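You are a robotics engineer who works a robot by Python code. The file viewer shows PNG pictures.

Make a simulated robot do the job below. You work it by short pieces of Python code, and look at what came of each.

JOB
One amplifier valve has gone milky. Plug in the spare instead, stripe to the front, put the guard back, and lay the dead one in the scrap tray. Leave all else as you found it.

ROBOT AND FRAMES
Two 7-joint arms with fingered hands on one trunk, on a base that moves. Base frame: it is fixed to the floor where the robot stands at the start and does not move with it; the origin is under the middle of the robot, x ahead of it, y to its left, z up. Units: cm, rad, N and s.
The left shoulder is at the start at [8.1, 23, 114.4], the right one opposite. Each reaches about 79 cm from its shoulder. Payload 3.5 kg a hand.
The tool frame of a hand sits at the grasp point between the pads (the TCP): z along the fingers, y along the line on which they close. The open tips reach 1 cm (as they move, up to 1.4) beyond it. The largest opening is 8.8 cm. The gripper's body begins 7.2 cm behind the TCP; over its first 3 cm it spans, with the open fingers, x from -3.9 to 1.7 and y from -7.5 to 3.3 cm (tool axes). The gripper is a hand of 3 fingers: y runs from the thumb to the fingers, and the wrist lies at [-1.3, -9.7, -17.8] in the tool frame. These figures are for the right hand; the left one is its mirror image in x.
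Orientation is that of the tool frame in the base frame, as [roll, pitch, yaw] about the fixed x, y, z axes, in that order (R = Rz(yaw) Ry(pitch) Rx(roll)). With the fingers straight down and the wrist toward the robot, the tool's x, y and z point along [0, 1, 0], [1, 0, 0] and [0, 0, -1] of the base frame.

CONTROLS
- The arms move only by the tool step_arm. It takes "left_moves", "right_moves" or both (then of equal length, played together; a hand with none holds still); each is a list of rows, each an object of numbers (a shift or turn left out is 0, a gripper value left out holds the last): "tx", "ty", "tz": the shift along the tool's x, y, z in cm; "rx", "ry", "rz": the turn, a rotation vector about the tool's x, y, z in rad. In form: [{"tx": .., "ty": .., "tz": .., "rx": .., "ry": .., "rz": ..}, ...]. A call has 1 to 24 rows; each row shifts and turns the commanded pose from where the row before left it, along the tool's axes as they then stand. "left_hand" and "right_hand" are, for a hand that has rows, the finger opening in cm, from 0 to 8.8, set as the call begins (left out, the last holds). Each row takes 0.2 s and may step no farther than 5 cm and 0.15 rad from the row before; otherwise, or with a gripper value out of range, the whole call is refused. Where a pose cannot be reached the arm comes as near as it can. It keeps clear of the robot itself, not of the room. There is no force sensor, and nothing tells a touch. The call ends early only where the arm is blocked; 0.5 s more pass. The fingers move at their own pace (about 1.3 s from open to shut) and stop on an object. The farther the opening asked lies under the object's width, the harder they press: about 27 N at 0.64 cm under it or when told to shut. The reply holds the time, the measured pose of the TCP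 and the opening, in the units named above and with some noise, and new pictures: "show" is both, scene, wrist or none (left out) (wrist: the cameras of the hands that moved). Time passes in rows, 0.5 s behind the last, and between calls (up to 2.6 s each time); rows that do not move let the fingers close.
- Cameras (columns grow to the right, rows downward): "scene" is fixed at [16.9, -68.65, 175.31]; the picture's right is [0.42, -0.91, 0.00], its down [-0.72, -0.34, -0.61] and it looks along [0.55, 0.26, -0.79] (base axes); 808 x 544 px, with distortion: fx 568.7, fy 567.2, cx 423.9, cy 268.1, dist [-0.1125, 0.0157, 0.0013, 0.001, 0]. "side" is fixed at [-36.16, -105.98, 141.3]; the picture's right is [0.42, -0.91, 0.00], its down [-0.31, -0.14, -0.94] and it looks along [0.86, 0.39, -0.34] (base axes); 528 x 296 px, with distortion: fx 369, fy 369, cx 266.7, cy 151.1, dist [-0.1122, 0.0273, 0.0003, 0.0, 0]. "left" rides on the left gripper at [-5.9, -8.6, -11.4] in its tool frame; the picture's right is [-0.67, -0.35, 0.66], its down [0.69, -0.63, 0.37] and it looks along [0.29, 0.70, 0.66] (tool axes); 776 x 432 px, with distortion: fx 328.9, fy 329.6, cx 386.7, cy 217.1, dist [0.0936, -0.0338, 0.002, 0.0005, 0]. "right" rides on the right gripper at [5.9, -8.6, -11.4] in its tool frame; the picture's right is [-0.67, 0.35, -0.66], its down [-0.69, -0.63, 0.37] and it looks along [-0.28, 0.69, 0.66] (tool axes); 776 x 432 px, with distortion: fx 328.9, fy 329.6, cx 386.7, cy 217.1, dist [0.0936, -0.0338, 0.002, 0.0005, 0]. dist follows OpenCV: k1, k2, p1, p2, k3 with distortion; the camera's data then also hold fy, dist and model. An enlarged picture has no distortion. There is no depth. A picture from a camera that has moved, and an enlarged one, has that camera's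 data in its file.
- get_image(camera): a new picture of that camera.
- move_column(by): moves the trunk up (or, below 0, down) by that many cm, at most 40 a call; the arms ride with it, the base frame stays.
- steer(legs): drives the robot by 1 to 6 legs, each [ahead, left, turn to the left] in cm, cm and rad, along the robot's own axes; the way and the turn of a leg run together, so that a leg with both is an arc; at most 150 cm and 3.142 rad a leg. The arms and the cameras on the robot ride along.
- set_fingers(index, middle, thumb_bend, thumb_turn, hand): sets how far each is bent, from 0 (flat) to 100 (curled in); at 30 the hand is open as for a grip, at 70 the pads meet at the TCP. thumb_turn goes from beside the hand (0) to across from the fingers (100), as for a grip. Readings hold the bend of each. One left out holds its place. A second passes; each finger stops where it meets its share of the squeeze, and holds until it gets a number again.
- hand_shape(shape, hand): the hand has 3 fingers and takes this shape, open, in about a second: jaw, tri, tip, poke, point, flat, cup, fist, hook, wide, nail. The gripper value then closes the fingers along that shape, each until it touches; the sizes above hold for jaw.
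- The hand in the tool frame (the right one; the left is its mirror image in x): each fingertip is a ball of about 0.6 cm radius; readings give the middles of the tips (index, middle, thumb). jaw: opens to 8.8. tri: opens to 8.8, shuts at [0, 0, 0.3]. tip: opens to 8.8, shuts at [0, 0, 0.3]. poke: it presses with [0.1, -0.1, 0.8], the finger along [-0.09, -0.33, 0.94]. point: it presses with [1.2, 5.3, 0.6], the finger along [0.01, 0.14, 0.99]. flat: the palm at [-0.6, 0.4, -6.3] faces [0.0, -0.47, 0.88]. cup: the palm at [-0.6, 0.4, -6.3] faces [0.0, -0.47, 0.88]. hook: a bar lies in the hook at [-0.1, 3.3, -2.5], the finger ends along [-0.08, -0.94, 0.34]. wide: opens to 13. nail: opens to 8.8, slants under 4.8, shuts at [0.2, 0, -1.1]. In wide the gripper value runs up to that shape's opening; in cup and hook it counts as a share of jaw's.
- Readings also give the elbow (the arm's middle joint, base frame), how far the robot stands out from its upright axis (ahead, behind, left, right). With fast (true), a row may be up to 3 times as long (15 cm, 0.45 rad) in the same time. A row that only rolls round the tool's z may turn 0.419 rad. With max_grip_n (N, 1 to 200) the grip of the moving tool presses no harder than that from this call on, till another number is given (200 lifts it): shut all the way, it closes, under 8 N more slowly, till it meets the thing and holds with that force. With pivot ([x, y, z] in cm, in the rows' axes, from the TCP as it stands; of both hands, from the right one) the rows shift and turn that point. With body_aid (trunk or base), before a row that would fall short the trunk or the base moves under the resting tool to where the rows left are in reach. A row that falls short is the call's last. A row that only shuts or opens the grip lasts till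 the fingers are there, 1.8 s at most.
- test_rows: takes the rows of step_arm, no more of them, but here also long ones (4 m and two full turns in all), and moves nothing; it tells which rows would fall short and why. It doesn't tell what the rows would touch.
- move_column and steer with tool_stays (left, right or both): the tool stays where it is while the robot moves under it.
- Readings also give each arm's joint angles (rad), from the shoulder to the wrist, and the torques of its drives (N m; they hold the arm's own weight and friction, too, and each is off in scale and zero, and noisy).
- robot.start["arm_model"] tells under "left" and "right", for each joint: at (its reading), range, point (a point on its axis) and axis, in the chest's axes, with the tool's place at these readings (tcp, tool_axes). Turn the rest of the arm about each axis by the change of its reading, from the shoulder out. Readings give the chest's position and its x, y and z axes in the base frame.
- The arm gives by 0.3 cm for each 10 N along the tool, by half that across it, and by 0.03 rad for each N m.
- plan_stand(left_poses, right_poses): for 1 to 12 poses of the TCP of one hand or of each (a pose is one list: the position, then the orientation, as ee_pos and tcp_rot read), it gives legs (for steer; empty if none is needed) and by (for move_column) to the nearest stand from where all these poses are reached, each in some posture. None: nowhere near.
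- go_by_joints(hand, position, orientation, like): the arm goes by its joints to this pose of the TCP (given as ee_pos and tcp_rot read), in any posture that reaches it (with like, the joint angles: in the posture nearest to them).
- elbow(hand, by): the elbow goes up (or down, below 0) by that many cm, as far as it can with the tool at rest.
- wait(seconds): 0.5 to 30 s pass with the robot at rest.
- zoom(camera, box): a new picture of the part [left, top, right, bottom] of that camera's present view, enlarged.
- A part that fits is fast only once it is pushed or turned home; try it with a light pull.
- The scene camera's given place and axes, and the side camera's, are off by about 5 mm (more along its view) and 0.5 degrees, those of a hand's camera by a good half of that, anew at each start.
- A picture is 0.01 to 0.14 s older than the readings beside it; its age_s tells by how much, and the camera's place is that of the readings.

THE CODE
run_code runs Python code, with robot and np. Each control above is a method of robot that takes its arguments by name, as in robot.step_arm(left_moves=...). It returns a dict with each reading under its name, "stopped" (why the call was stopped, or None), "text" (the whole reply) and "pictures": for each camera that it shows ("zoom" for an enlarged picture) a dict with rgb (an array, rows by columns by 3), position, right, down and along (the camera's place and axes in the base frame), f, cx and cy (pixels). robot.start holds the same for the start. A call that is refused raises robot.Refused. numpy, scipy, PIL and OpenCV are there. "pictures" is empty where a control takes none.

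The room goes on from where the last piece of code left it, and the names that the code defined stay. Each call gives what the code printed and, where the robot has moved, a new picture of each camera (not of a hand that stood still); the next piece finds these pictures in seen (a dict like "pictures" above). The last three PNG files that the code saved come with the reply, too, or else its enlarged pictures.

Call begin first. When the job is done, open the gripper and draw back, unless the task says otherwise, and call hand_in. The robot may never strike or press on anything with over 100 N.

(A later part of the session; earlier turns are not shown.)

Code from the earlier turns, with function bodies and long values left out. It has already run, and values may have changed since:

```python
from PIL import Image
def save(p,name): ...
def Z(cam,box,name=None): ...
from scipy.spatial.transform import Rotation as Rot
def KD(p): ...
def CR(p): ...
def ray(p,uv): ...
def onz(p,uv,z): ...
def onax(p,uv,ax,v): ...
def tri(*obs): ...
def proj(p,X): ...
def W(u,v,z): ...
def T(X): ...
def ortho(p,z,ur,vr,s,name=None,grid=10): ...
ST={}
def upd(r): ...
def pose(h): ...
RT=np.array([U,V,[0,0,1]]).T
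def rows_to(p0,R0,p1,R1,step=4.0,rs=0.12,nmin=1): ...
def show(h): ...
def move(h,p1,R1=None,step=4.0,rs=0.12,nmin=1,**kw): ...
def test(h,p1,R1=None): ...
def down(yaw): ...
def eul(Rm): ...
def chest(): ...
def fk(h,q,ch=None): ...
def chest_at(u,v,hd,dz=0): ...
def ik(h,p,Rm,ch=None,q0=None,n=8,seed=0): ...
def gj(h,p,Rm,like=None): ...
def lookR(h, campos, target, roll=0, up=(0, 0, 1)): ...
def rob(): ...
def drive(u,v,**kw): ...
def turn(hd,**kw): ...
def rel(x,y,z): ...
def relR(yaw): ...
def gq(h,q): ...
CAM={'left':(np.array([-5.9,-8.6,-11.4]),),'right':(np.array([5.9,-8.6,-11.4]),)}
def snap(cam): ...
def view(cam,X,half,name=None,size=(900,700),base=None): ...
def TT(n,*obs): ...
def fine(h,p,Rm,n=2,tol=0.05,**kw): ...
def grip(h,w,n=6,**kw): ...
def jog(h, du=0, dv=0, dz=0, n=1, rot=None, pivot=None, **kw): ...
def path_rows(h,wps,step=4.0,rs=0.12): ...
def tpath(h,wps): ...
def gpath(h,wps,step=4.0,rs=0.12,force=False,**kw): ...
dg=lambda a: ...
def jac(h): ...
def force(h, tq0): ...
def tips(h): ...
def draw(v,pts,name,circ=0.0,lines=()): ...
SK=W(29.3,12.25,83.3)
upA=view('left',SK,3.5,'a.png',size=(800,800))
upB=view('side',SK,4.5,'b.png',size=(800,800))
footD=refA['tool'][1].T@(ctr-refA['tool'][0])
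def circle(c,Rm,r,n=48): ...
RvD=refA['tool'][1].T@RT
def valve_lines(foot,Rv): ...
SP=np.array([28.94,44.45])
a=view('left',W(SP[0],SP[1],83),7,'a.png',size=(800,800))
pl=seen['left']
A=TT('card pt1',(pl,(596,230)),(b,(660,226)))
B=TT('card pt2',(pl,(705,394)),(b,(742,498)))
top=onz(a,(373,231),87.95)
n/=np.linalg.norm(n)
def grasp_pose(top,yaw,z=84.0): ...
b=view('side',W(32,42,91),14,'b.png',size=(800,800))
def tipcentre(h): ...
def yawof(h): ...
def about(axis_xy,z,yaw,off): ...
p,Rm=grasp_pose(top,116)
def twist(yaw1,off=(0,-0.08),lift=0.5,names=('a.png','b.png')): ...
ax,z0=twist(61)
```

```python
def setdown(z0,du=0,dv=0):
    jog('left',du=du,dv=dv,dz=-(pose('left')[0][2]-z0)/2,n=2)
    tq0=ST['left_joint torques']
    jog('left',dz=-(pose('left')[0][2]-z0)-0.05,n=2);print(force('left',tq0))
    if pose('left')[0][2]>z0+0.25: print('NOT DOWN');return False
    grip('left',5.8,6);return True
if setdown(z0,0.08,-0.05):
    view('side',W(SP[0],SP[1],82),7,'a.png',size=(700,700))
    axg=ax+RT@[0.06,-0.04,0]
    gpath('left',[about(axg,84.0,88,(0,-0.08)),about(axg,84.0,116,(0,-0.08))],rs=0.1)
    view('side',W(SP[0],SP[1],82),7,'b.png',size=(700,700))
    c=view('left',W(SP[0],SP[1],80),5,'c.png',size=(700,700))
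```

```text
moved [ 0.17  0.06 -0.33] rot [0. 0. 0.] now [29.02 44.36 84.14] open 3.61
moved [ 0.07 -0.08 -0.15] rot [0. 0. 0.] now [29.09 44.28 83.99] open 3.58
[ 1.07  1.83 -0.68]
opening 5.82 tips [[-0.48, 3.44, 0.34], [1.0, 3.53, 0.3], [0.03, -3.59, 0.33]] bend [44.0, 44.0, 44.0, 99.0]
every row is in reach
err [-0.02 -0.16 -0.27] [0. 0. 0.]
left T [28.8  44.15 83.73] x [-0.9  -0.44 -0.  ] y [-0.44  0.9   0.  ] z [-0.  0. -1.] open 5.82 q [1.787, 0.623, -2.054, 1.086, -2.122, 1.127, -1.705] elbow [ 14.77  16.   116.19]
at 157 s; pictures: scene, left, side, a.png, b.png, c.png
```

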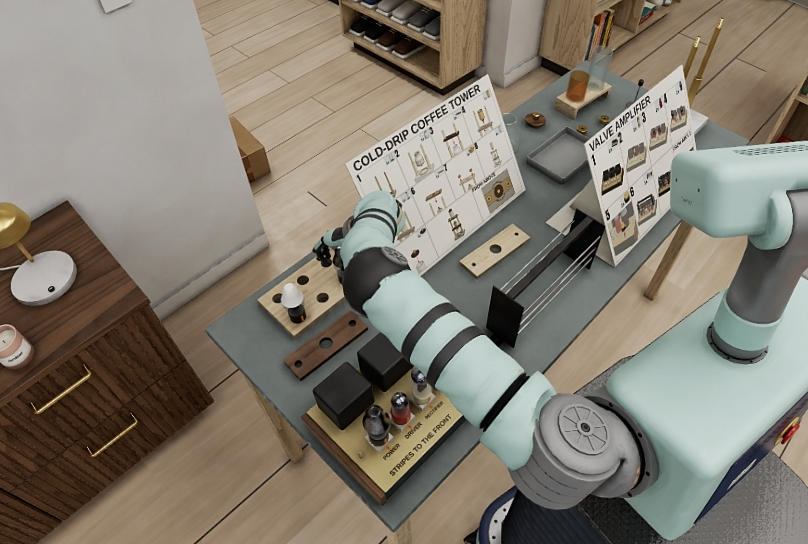

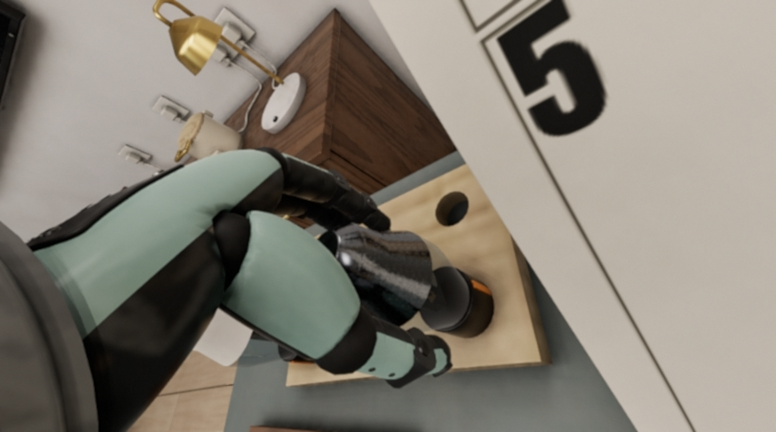

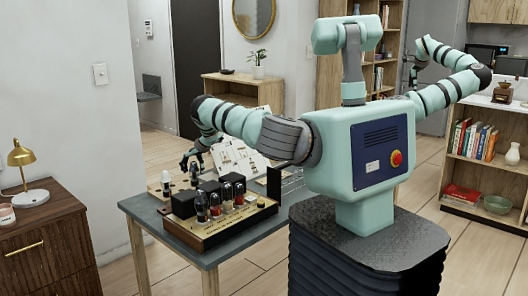

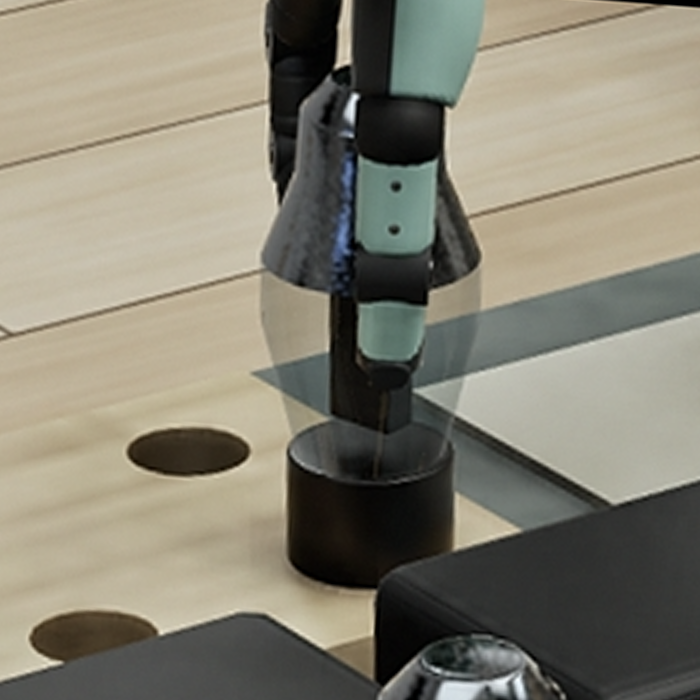

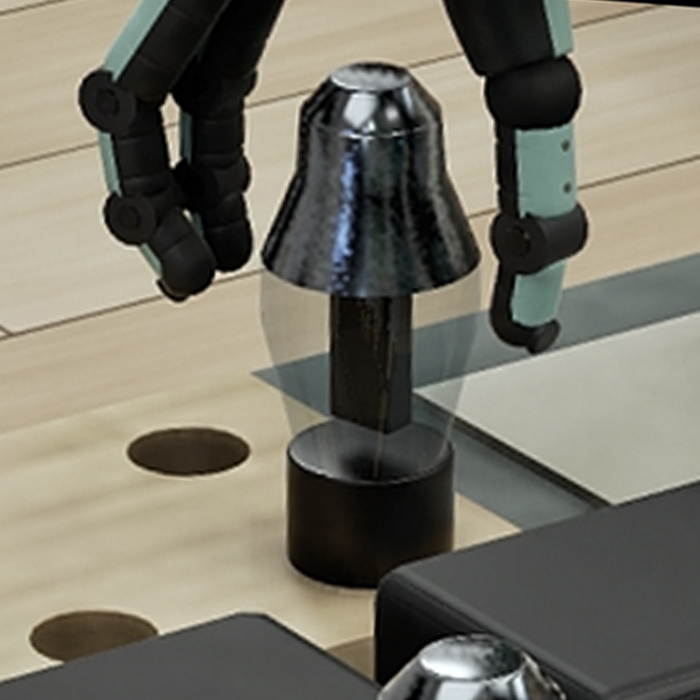

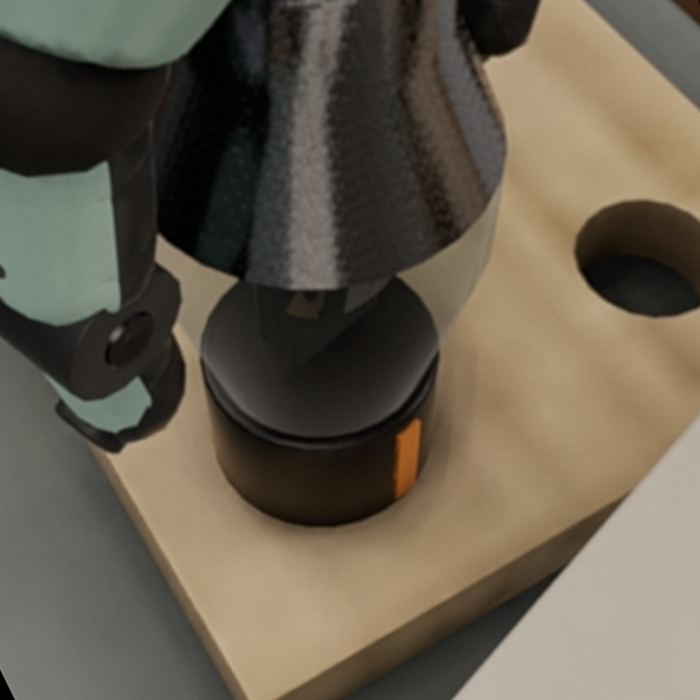

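```python
jog('left',dz=0.2,du=0.05,dv=0.05,n=2)
grip('left',0,10,max_grip_n=12);print(tipcentre('left'))
ax,z0=twist(61)
if setdown(z0,0.05,-0.03):
    axg=ax+RT@[0.03,-0.02,0]
    gpath('left',[about(axg,84.1,88,(0,-0.08)),about(axg,84.1,110,(0,-0.08))],rs=0.1)
    view('side',W(SP[0],SP[1],82),7,'b.png',size=(700,700))
    c=view('left',W(SP[0],SP[1],80),5,'c.png',size=(700,700))
```

```text
moved [-0.05  0.08  0.36] rot [-0.01 -0.   -0.  ] now [28.76 44.23 84.09] open 5.82
opening 3.62 tips [[-0.49, 2.39, 0.35], [0.93, 2.24, 0.32], [-0.07, -2.67, 0.18]] bend [54.0, 55.0, 53.0, 100.0]
[-0.04 -0.12]
moved [-0.02  0.1   0.48] rot [0. 0. 0.] now [28.73 44.33 84.54] open 3.62
every row is in reach
err [-0.04  0.    0.06] [0. 0. 0.]
left T [28.75 44.24 84.62] x [-1.    0.03  0.  ] y [0.03 1.   0.  ] z [-0.  0. -1.] open 3.63 q [1.772, 0.78, -2.005, 1.227, -2.112, 0.796, -1.993] elbow [  9.93  15.87 117.07]
every row is in reach
err [-0.13 -0.03  0.04] [ 0.01  0.   -0.  ]
left T [28.7 44.2 84.6] x [-0.87  0.49  0.01] y [0.49 0.87 0.  ] z [-0.    0.01 -1.  ] open 3.63 q [1.674, 0.864, -1.873, 1.175, -1.696, 0.539, -2.775] elbow [  7.38  15.47 115.21]
moved [ 0.22 -0.01 -0.37] rot [-0. -0.  0.] now [28.92 44.19 84.23] open 3.63
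moved [ 0.07 -0.06 -0.09] rot [0. 0. 0.] now [28.99 44.13 84.14] open 3.6
[-1.03 -0.37  2.59]
opening 5.78 tips [[-0.49, 3.52, 0.45], [0.92, 3.56, 0.28], [-0.03, -3.6, 0.3]] bend [44.0, 44.0, 44.0, 99.0]
every row is in reach
err [-0.05  0.05 -0.14] [-0.01 -0.01 -0.  ]
left T [28.74 44.27 83.96] x [-0.94 -0.34 -0.  ] y [-0.34  0.94 -0.01] z [ 0.01 -0.01 -1.  ] open 5.78 q [1.799, 0.653, -2.08, 1.124, -2.091, 1.023, -1.747] elbow [ 14.35  16.29 116.84]
at 172 s; pictures: scene, left, side, a.png, b.png, c.png
```

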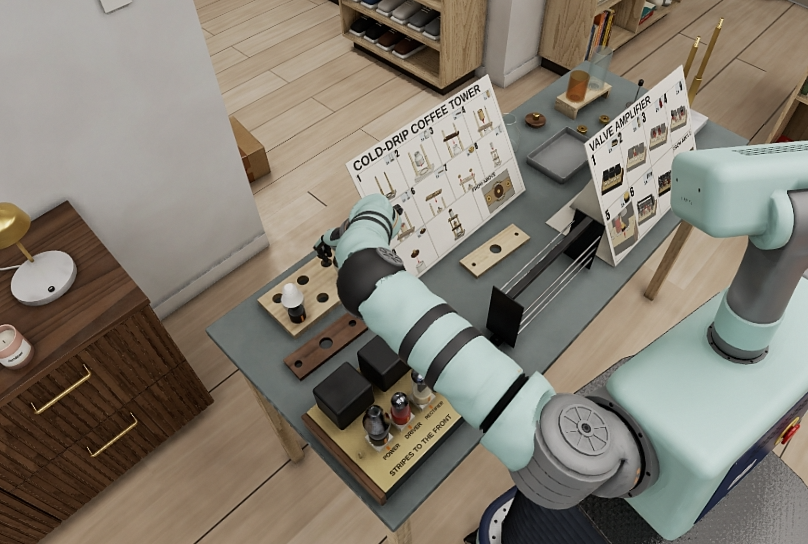

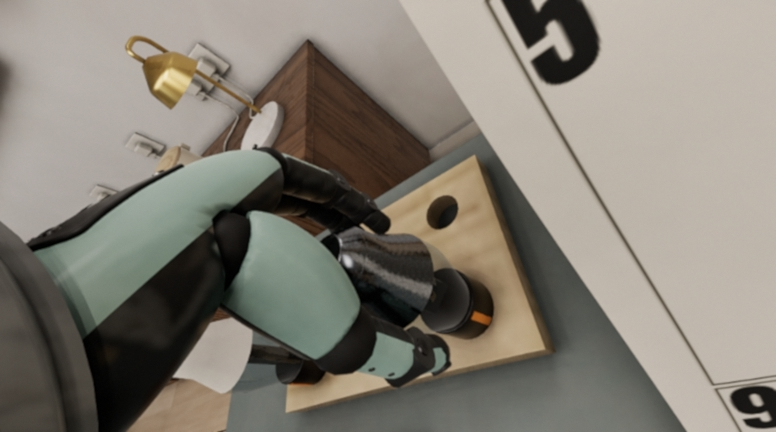

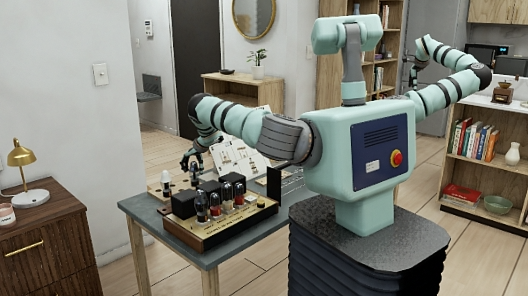

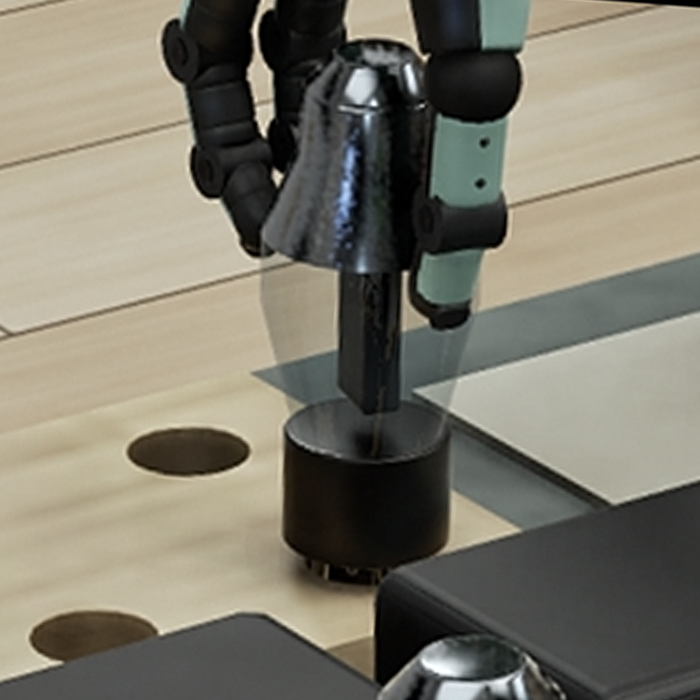

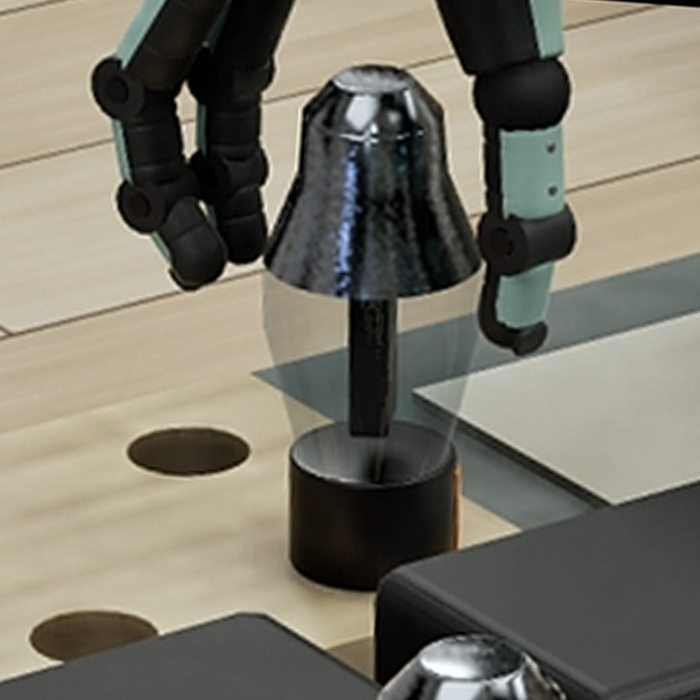

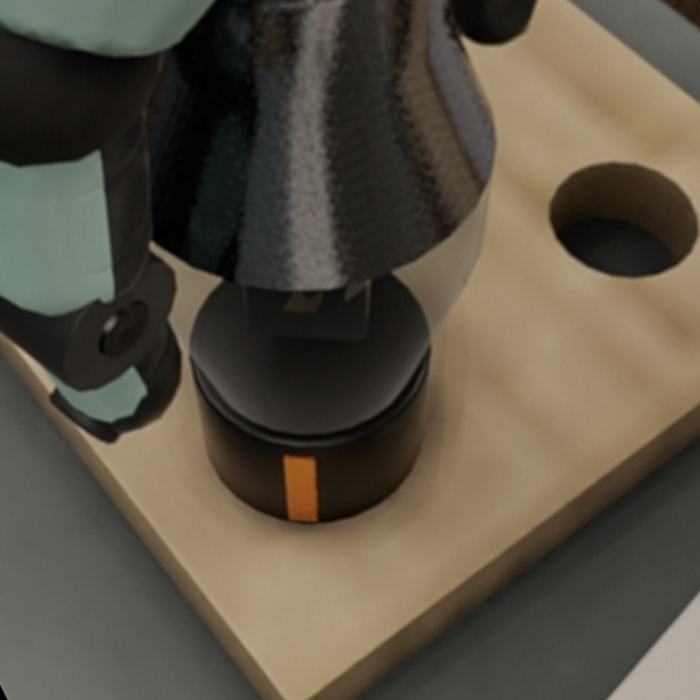

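```python
jog('left',dz=0.05,du=0.12,dv=-0.08,n=2)
grip('left',0,10,max_grip_n=12);print(tipcentre('left'))
ax,z0=twist(yawof('left')-48)
if setdown(z0,0.03,0):
    axg=ax+RT@[0.03,0,0]
    gpath('left',[about(axg,84.1,90,(0,-0.08))],rs=0.1)
    view('side',W(SP[0],SP[1],82),7,'b.png',size=(700,700))
    c=view('left',W(SP[0],SP[1],80),5,None,size=(800,800))
    p,Rm=c['tool'];draw(c,[],'c.png',lines=valve_lines(np.array([*(p+Rm@footD)[:2],77.45]),RT))
```

```text
moved [ 0.17 -0.07  0.34] rot [0. 0. 0.] now [28.92 44.2  84.3 ] open 5.78
opening 3.75 tips [[-0.46, 2.41, 0.27], [0.98, 2.39, 0.31], [-0.06, -2.64, 0.29]] bend [53.0, 54.0, 53.0, 100.0]
[ 0.23 -0.08]
moved [-0.09 -0.03  0.26] rot [-0. -0. -0.] now [28.82 44.17 84.55] open 3.74
every row is in reach
err [-0.02 -0.16  0.08] [ 0.01 -0.    0.01]
left T [28.92 44.04 84.87] x [-1.    0.07 -0.  ] y [0.07 1.   0.01] z [ 0.    0.01 -1.  ] open 3.78 q [1.789, 0.782, -2.039, 1.237, -2.084, 0.742, -2.0] elbow [ 10.6   15.92 117.51]
every row is in reach
err [-0.1   0.08  0.  ] [ 0.  0. -0.]
left T [28.88 44.27 84.79] x [-0.88  0.47  0.  ] y [0.47 0.88 0.  ] z [-0.  0. -1.] open 3.73 q [1.689, 0.852, -1.902, 1.164, -1.672, 0.529, -2.763] elbow [  7.56  15.64 115.7 ]
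moved [ 0.18  0.13 -0.28] rot [-0.  0.  0.] now [29.06 44.4  84.51] open 3.73
moved [ 0.02 -0.11 -0.36] rot [0. 0. 0.] now [29.07 44.29 84.15] open 3.71
[-0.13 -1.04  0.3 ]
opening 5.71 tips [[-0.48, 3.39, 0.27], [0.94, 3.55, 0.33], [-0.05, -3.55, 0.34]] bend [44.0, 43.0, 45.0, 99.0]
every row is in reach
err [-0.03 -0.12  0.1 ] [-0.   -0.   -0.01]
left T [28.94 44.08 84.2 ] x [-1.    0.01 -0.  ] y [ 0.01  1.   -0.  ] z [ 0. -0. -1.] open 5.71 q [1.784, 0.756, -2.051, 1.213, -2.087, 0.773, -1.948] elbow [ 11.18  15.84 117.15]
at 186 s; pictures: scene, left, side, a.png, b.png, c.png
```

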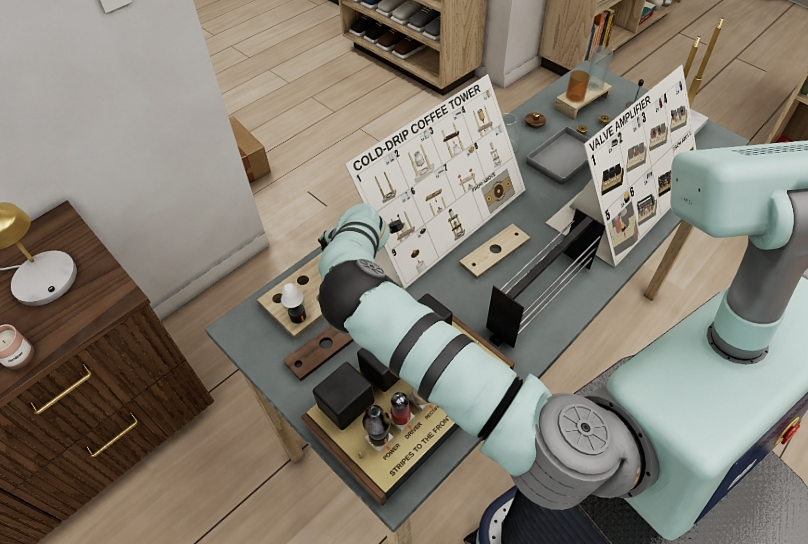

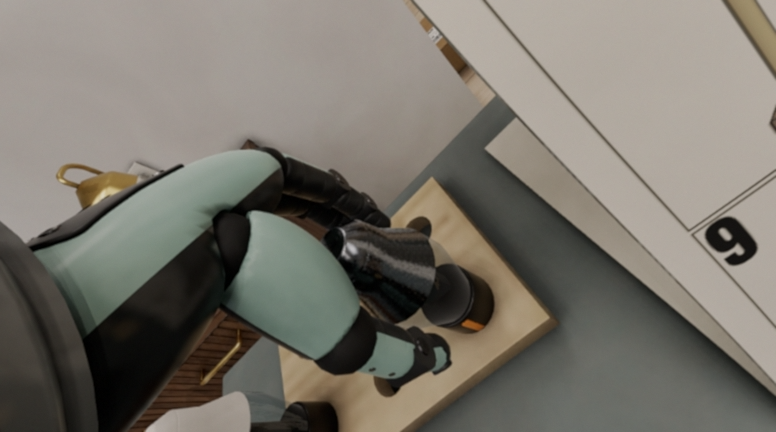

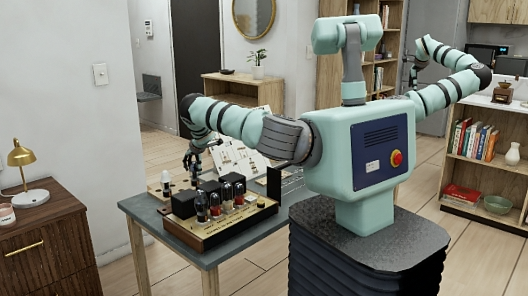

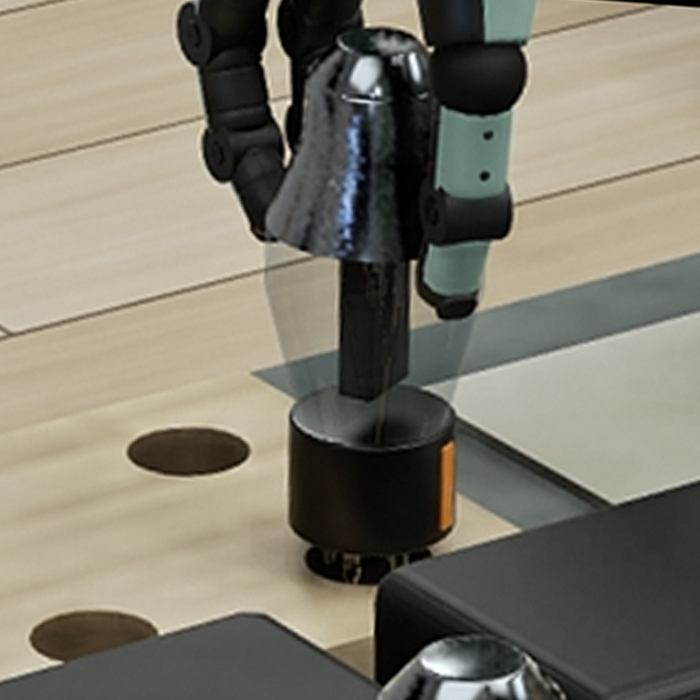

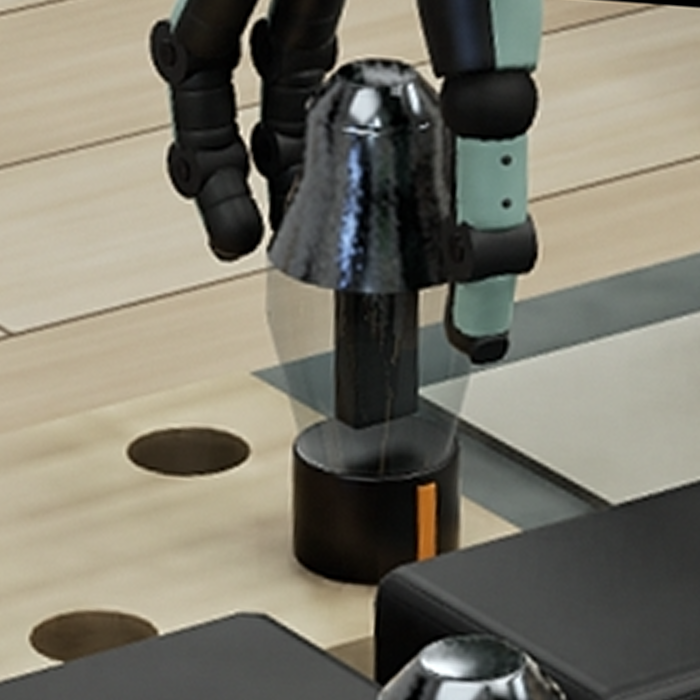

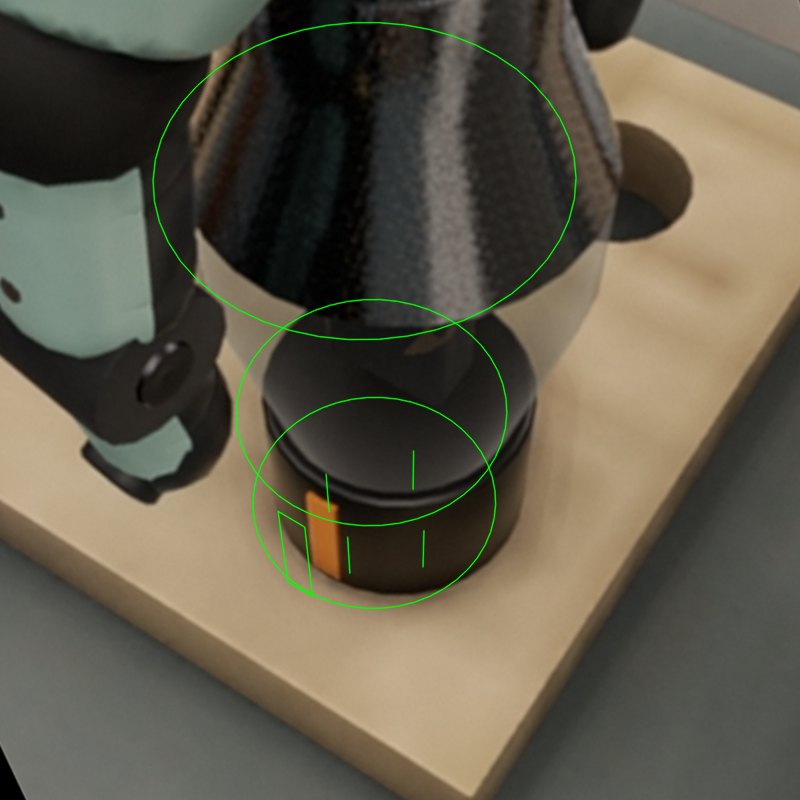

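```python
p=pose('left')[0]+RT@[0.15,0.33,0];p[2]=84.2
move('left',p,dg(90),nmin=2)
grip('left',0,10,max_grip_n=18);print(tipcentre('left'))
b=view('side',W(SP[0],SP[1],82),7,'b.png',size=(700,700))
p0,R0=pose('left')
gpath('left',[(p0+[0,0,2],R0)],step=0.5)
gpath('left',[(p0+[0,0,8],R0),(W(26,36,100),dg(90)),(W(27,26,101),dg(90))],step=2)
c=view('left',pose('left')[0]-[0,0,4.5],5,None,size=(800,800))
p,Rm=c['tool'];draw(c,[],'c.png',lines=valve_lines(p+Rm@(footD+[0,0,.2]),Rm@RvD))
```

```text
err [-0.03  0.22 -0.09] rot [-0.01  0.01  0.  ]
opening 3.31 tips [[-0.45, 2.38, 0.28], [0.91, 2.29, 0.45], [0.02, -2.6, 0.24]] bend [54.0, 55.0, 55.0, 100.0]
[ 0.07 -0.08]
every row is in reach
err [0.14 0.04 0.11] [0. 0. 0.]
left T [29.1  44.65 86.21] x [-1. -0.  0.] y [-0.    1.   -0.01] z [-0.   -0.01 -1.  ] open 3.32 q [1.817, 0.759, -2.044, 1.201, -2.03, 0.81, -2.019] elbow [ 11.08  15.83 118.26]
every row is in reach
err [-0.   -0.09 -0.03] [ 0.01  0.   -0.  ]
left T [ 27.    25.91 100.97] x [-1.  0.  0.] y [0.   1.   0.01] z [-0.    0.01 -1.  ] open 3.32 q [2.342, 1.204, -2.11, 2.169, -2.248, 1.229, -1.759] elbow [  1.11   7.65 131.55]
at 195 s; pictures: scene, left, side, b.png, c.png
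```

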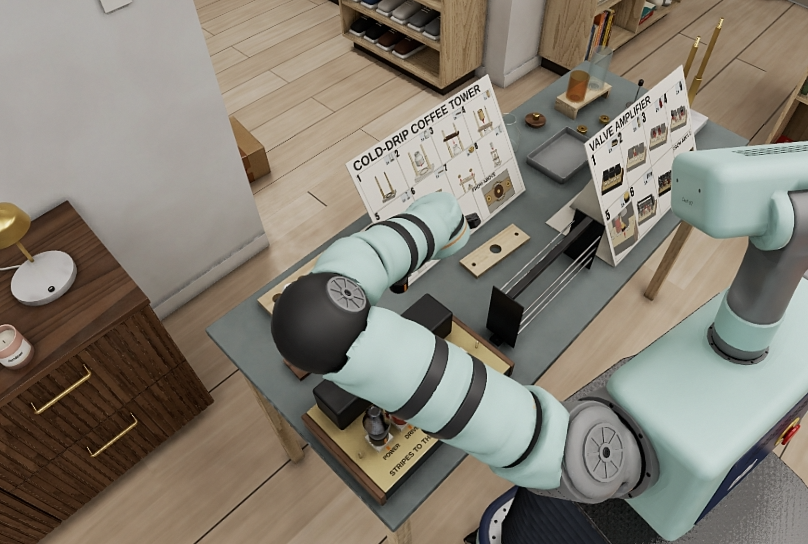

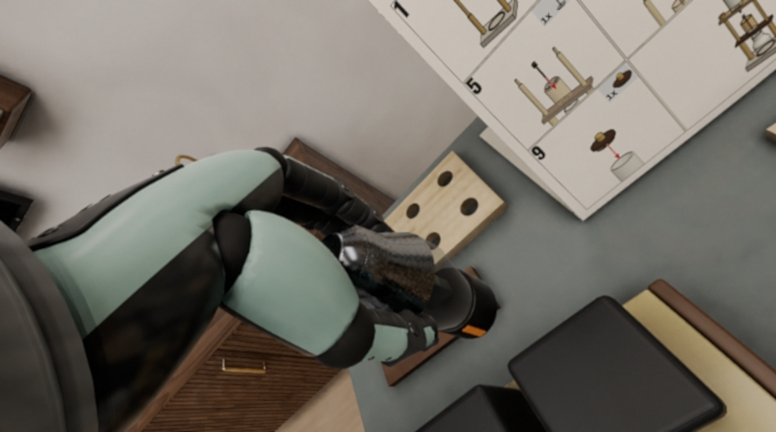

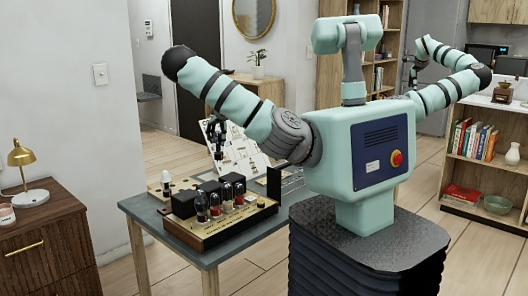

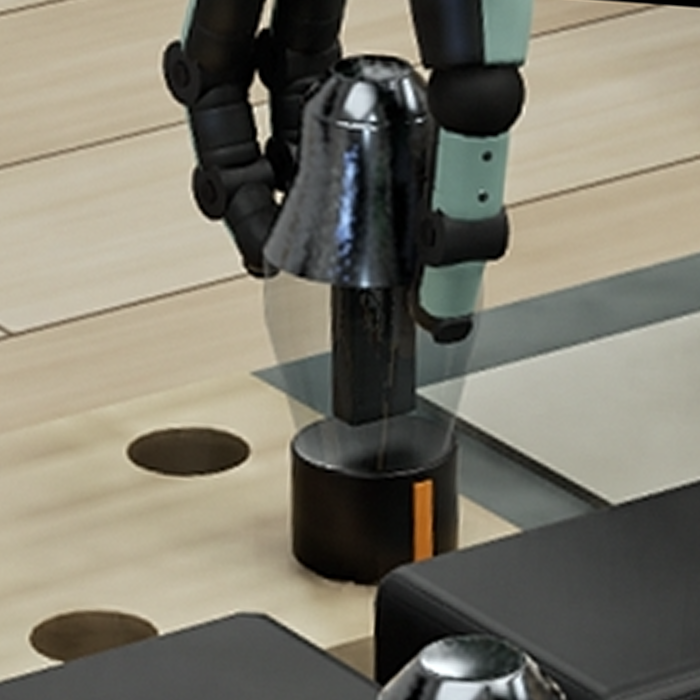

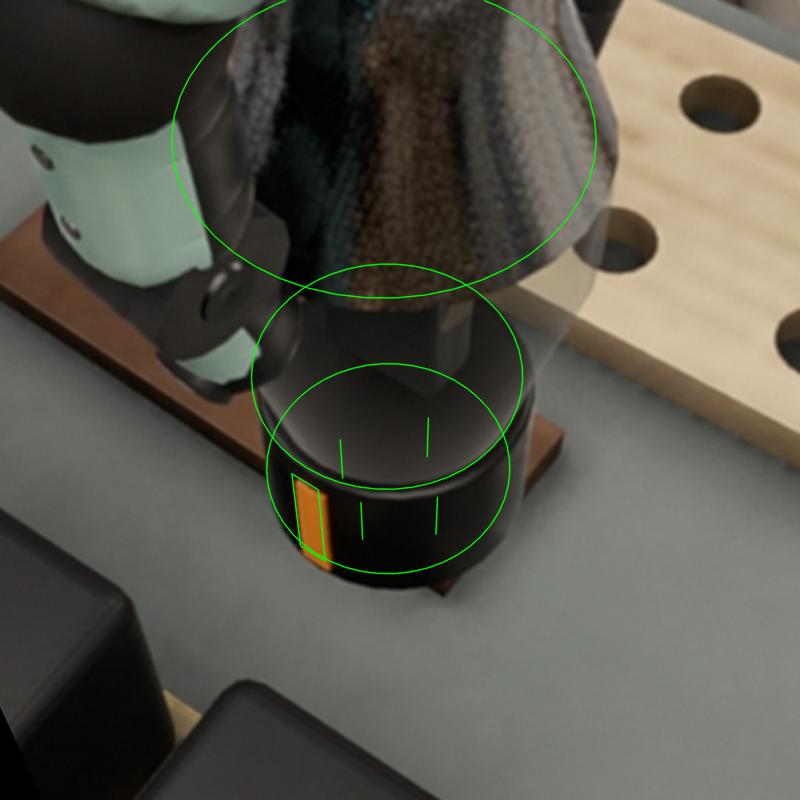

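```python
gpath('left',[(W(33,26,105),dg(85))],step=2)
turn(np.radians(90))
drive(35,-33.5)
show('left')
gpath('left',[(W(29.4,12.2,103),dg(90)),(W(29.4,12.2,95),dg(90))],step=2)
a=view('left',W(29.3,12.25,86),5,'a.png',size=(800,800))
b=view('side',W(29.3,12.25,90.5),10,'b.png',size=(900,900))
```

```text
every row is in reach
err [-0.07 -0.11 -0.13] [ 0. -0. -0.]
left T [ 32.93  25.89 104.87] x [-1.    0.09 -0.  ] y [0.09 1.   0.01] z [ 0.  0. -1.] open 3.32 q [2.41, 1.087, -2.004, 2.051, -2.073, 1.25, -1.888] elbow [  4.92   8.05 132.72]
[ 35.09 -26.77   1.57]
[-6.733718807576537, 0.0633282741916923, 0.0] -> [ 35.12 -33.75   1.56]
left T [ 22.18  17.48 104.97] x [-0.99 -0.11  0.  ] y [-0.11  0.99  0.  ] z [-0.  0. -1.] open 3.3 q [2.409, 1.084, -2.004, 2.046, -2.072, 1.25, -1.892] elbow [ -1.5   -5.45 133.01]
every row is in reach
err [0.03 0.08 0.  ] [-0.  0.  0.]
left T [29.43 12.28 95.  ] x [-1. -0.  0.] y [-0.  1. -0.] z [-0. -0. -1.] open 3.3 q [2.25, 0.824, -1.984, 2.19, -2.377, 1.257, -1.482] elbow [  4.52  -0.26 129.74]
at 202 s; pictures: scene, right, left, side, a.png, b.png
```

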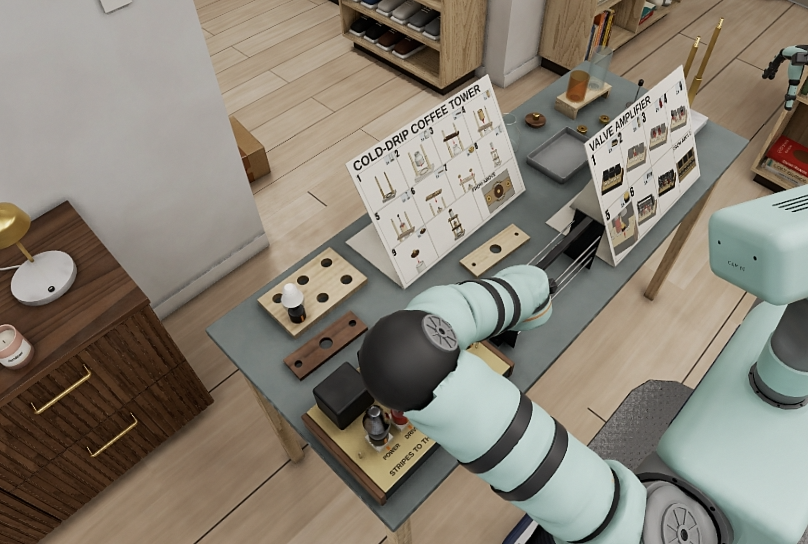

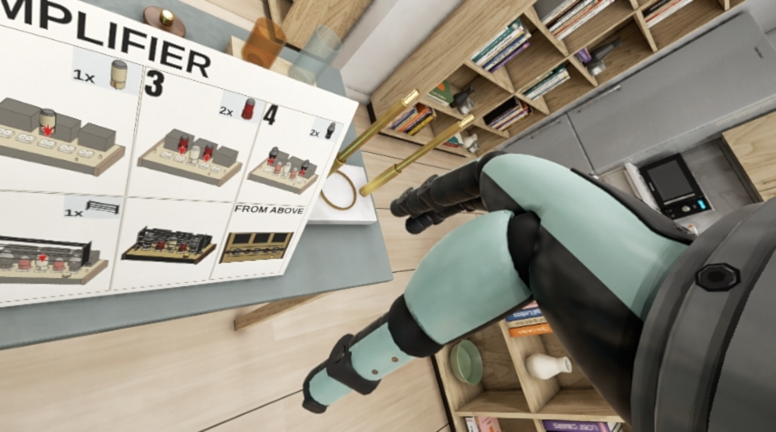

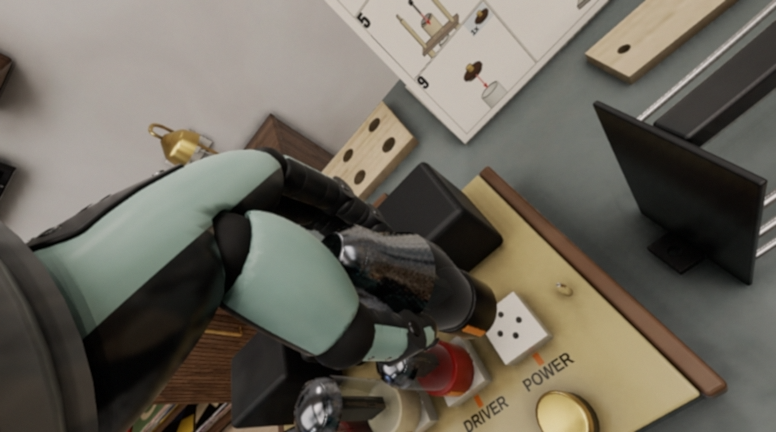

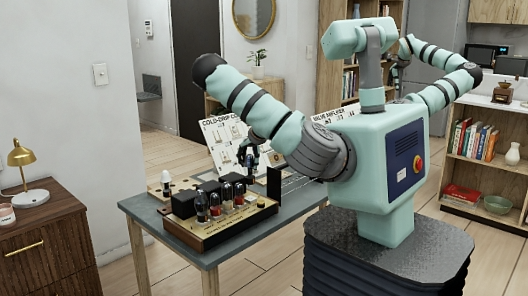

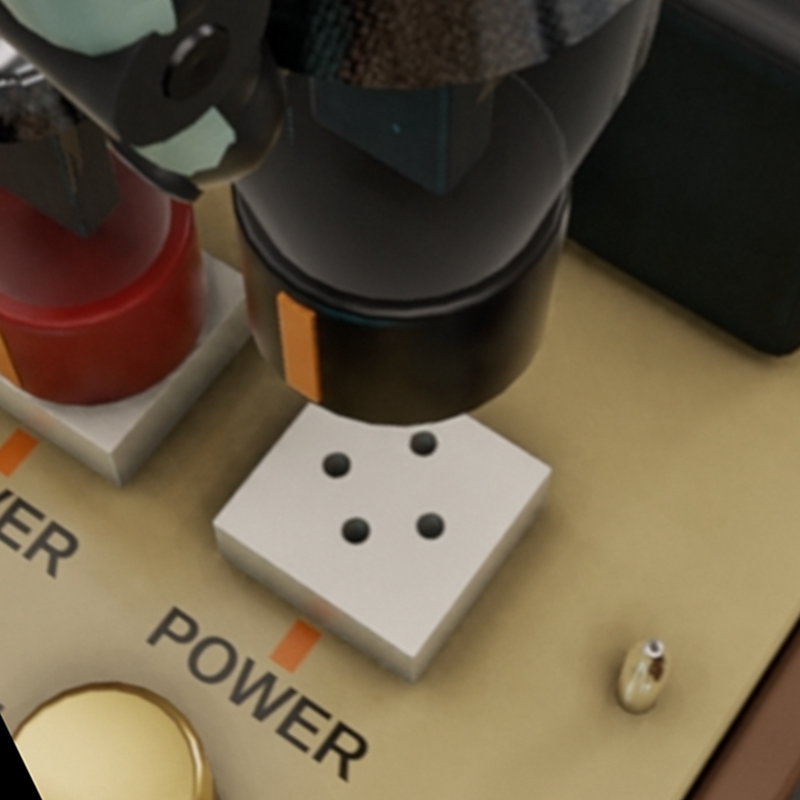

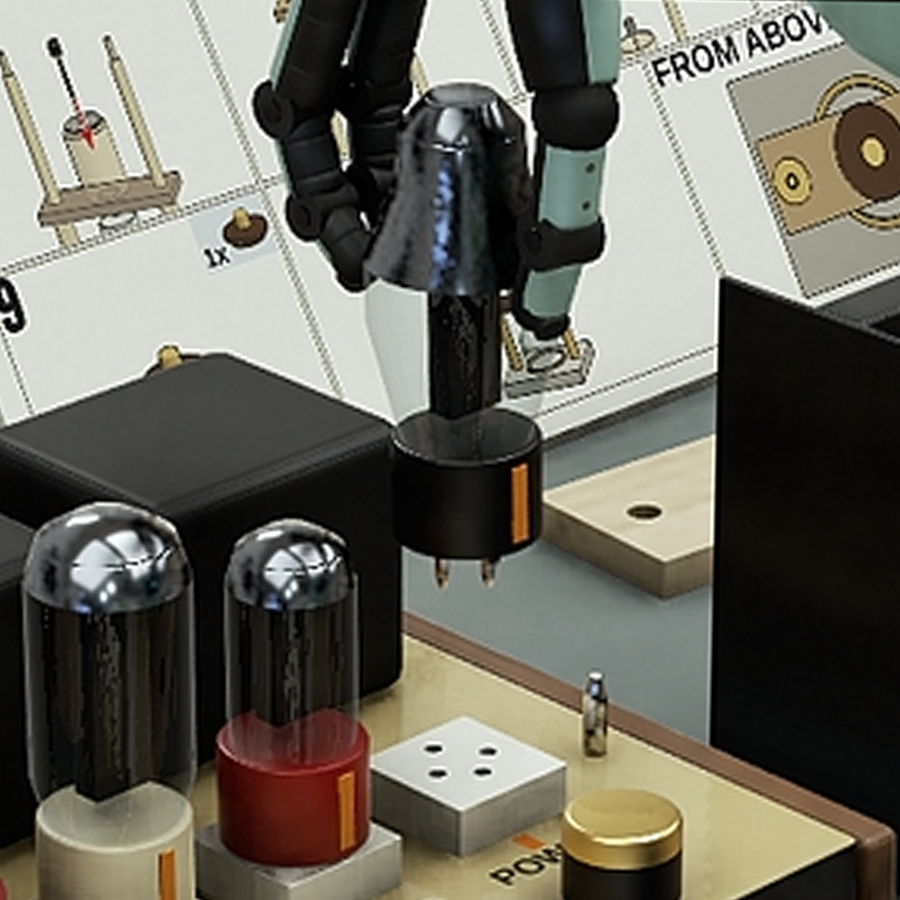

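```python
Rs=Rot.from_rotvec([0,0,np.radians(2.4)]).as_matrix()@dg(90)
gpath('left',[(W(29.1,12.15,92.5),Rs),(W(29.1,12.15,91.0),Rs)],step=0.8)
def cmp(cam,ref,half,name):
    v=view(cam,SK,half,None,size=(800,800))
    Image.fromarray(np.hstack([ref['rgb'],v['rgb']])).save(name);return v
A1=cmp('left',upA,3.5,'a.png');B1=cmp('side',upB,4.5,'b.png')
```

```text
every row is in reach
err [-0.18 -0.03  0.09] [-0. -0. -0.]
left T [28.92 12.12 91.09] x [-1.   -0.04 -0.  ] y [-0.04  1.   -0.  ] z [ 0. -0. -1.] open 3.32 q [2.169, 0.764, -2.021, 2.183, -2.499, 1.285, -1.37] elbow [  5.97   1.64 127.28]
at 203 s; pictures: scene, left, side, a.png, b.png
```

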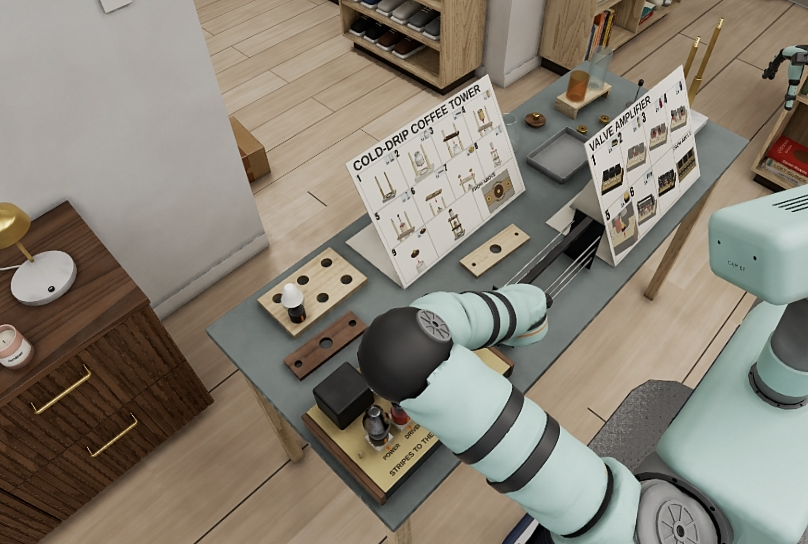

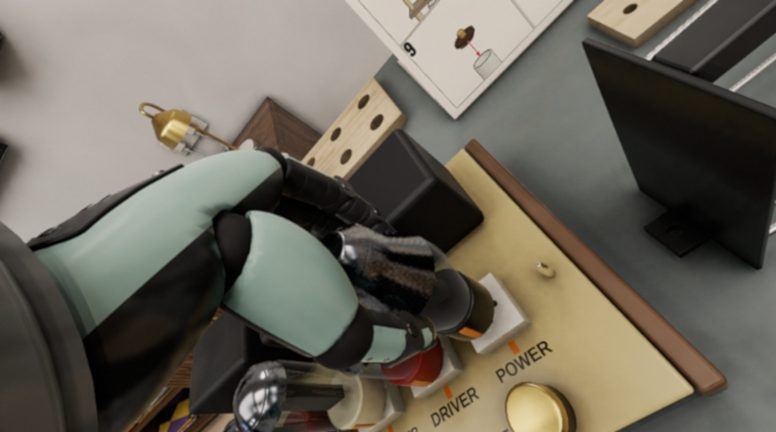

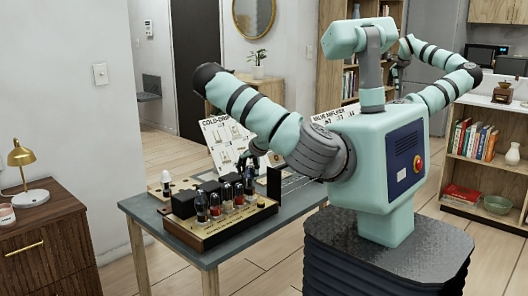

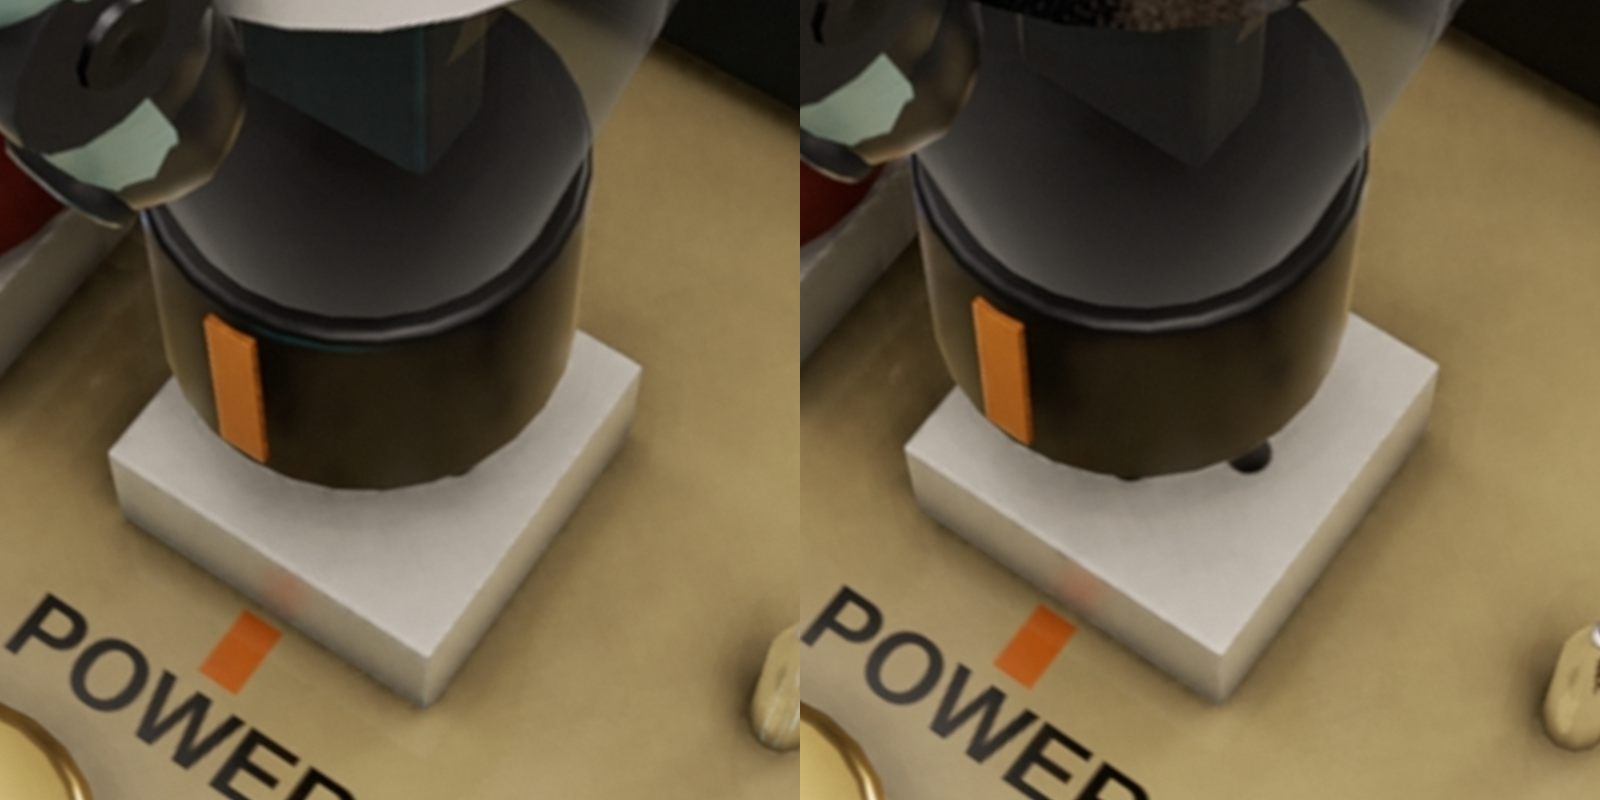

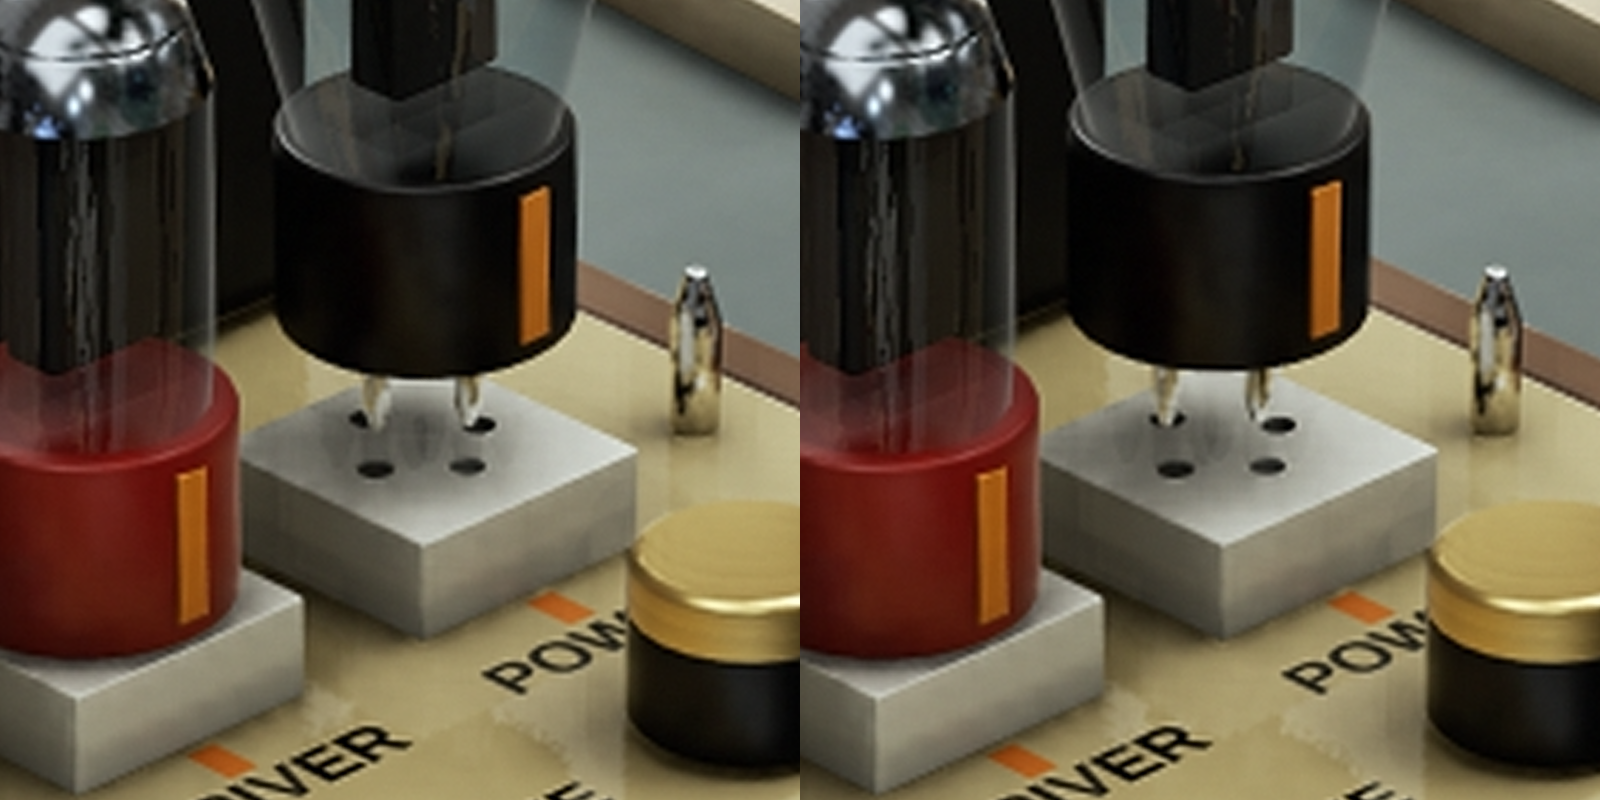

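```python
jog('left',du=0.22,dv=0.09,dz=-0.25,rot=[0,0,0.02],n=3)
A1=cmp('left',upA,3.5,'a.png');B1=cmp('side',upB,4.5,'b.png')
```

```text
moved [ 0.33  0.2  -0.18] rot [ 0.   -0.    0.02] now [29.25 12.31 90.91] open 3.32
at 204 s; pictures: scene, side, a.png, b.png
```

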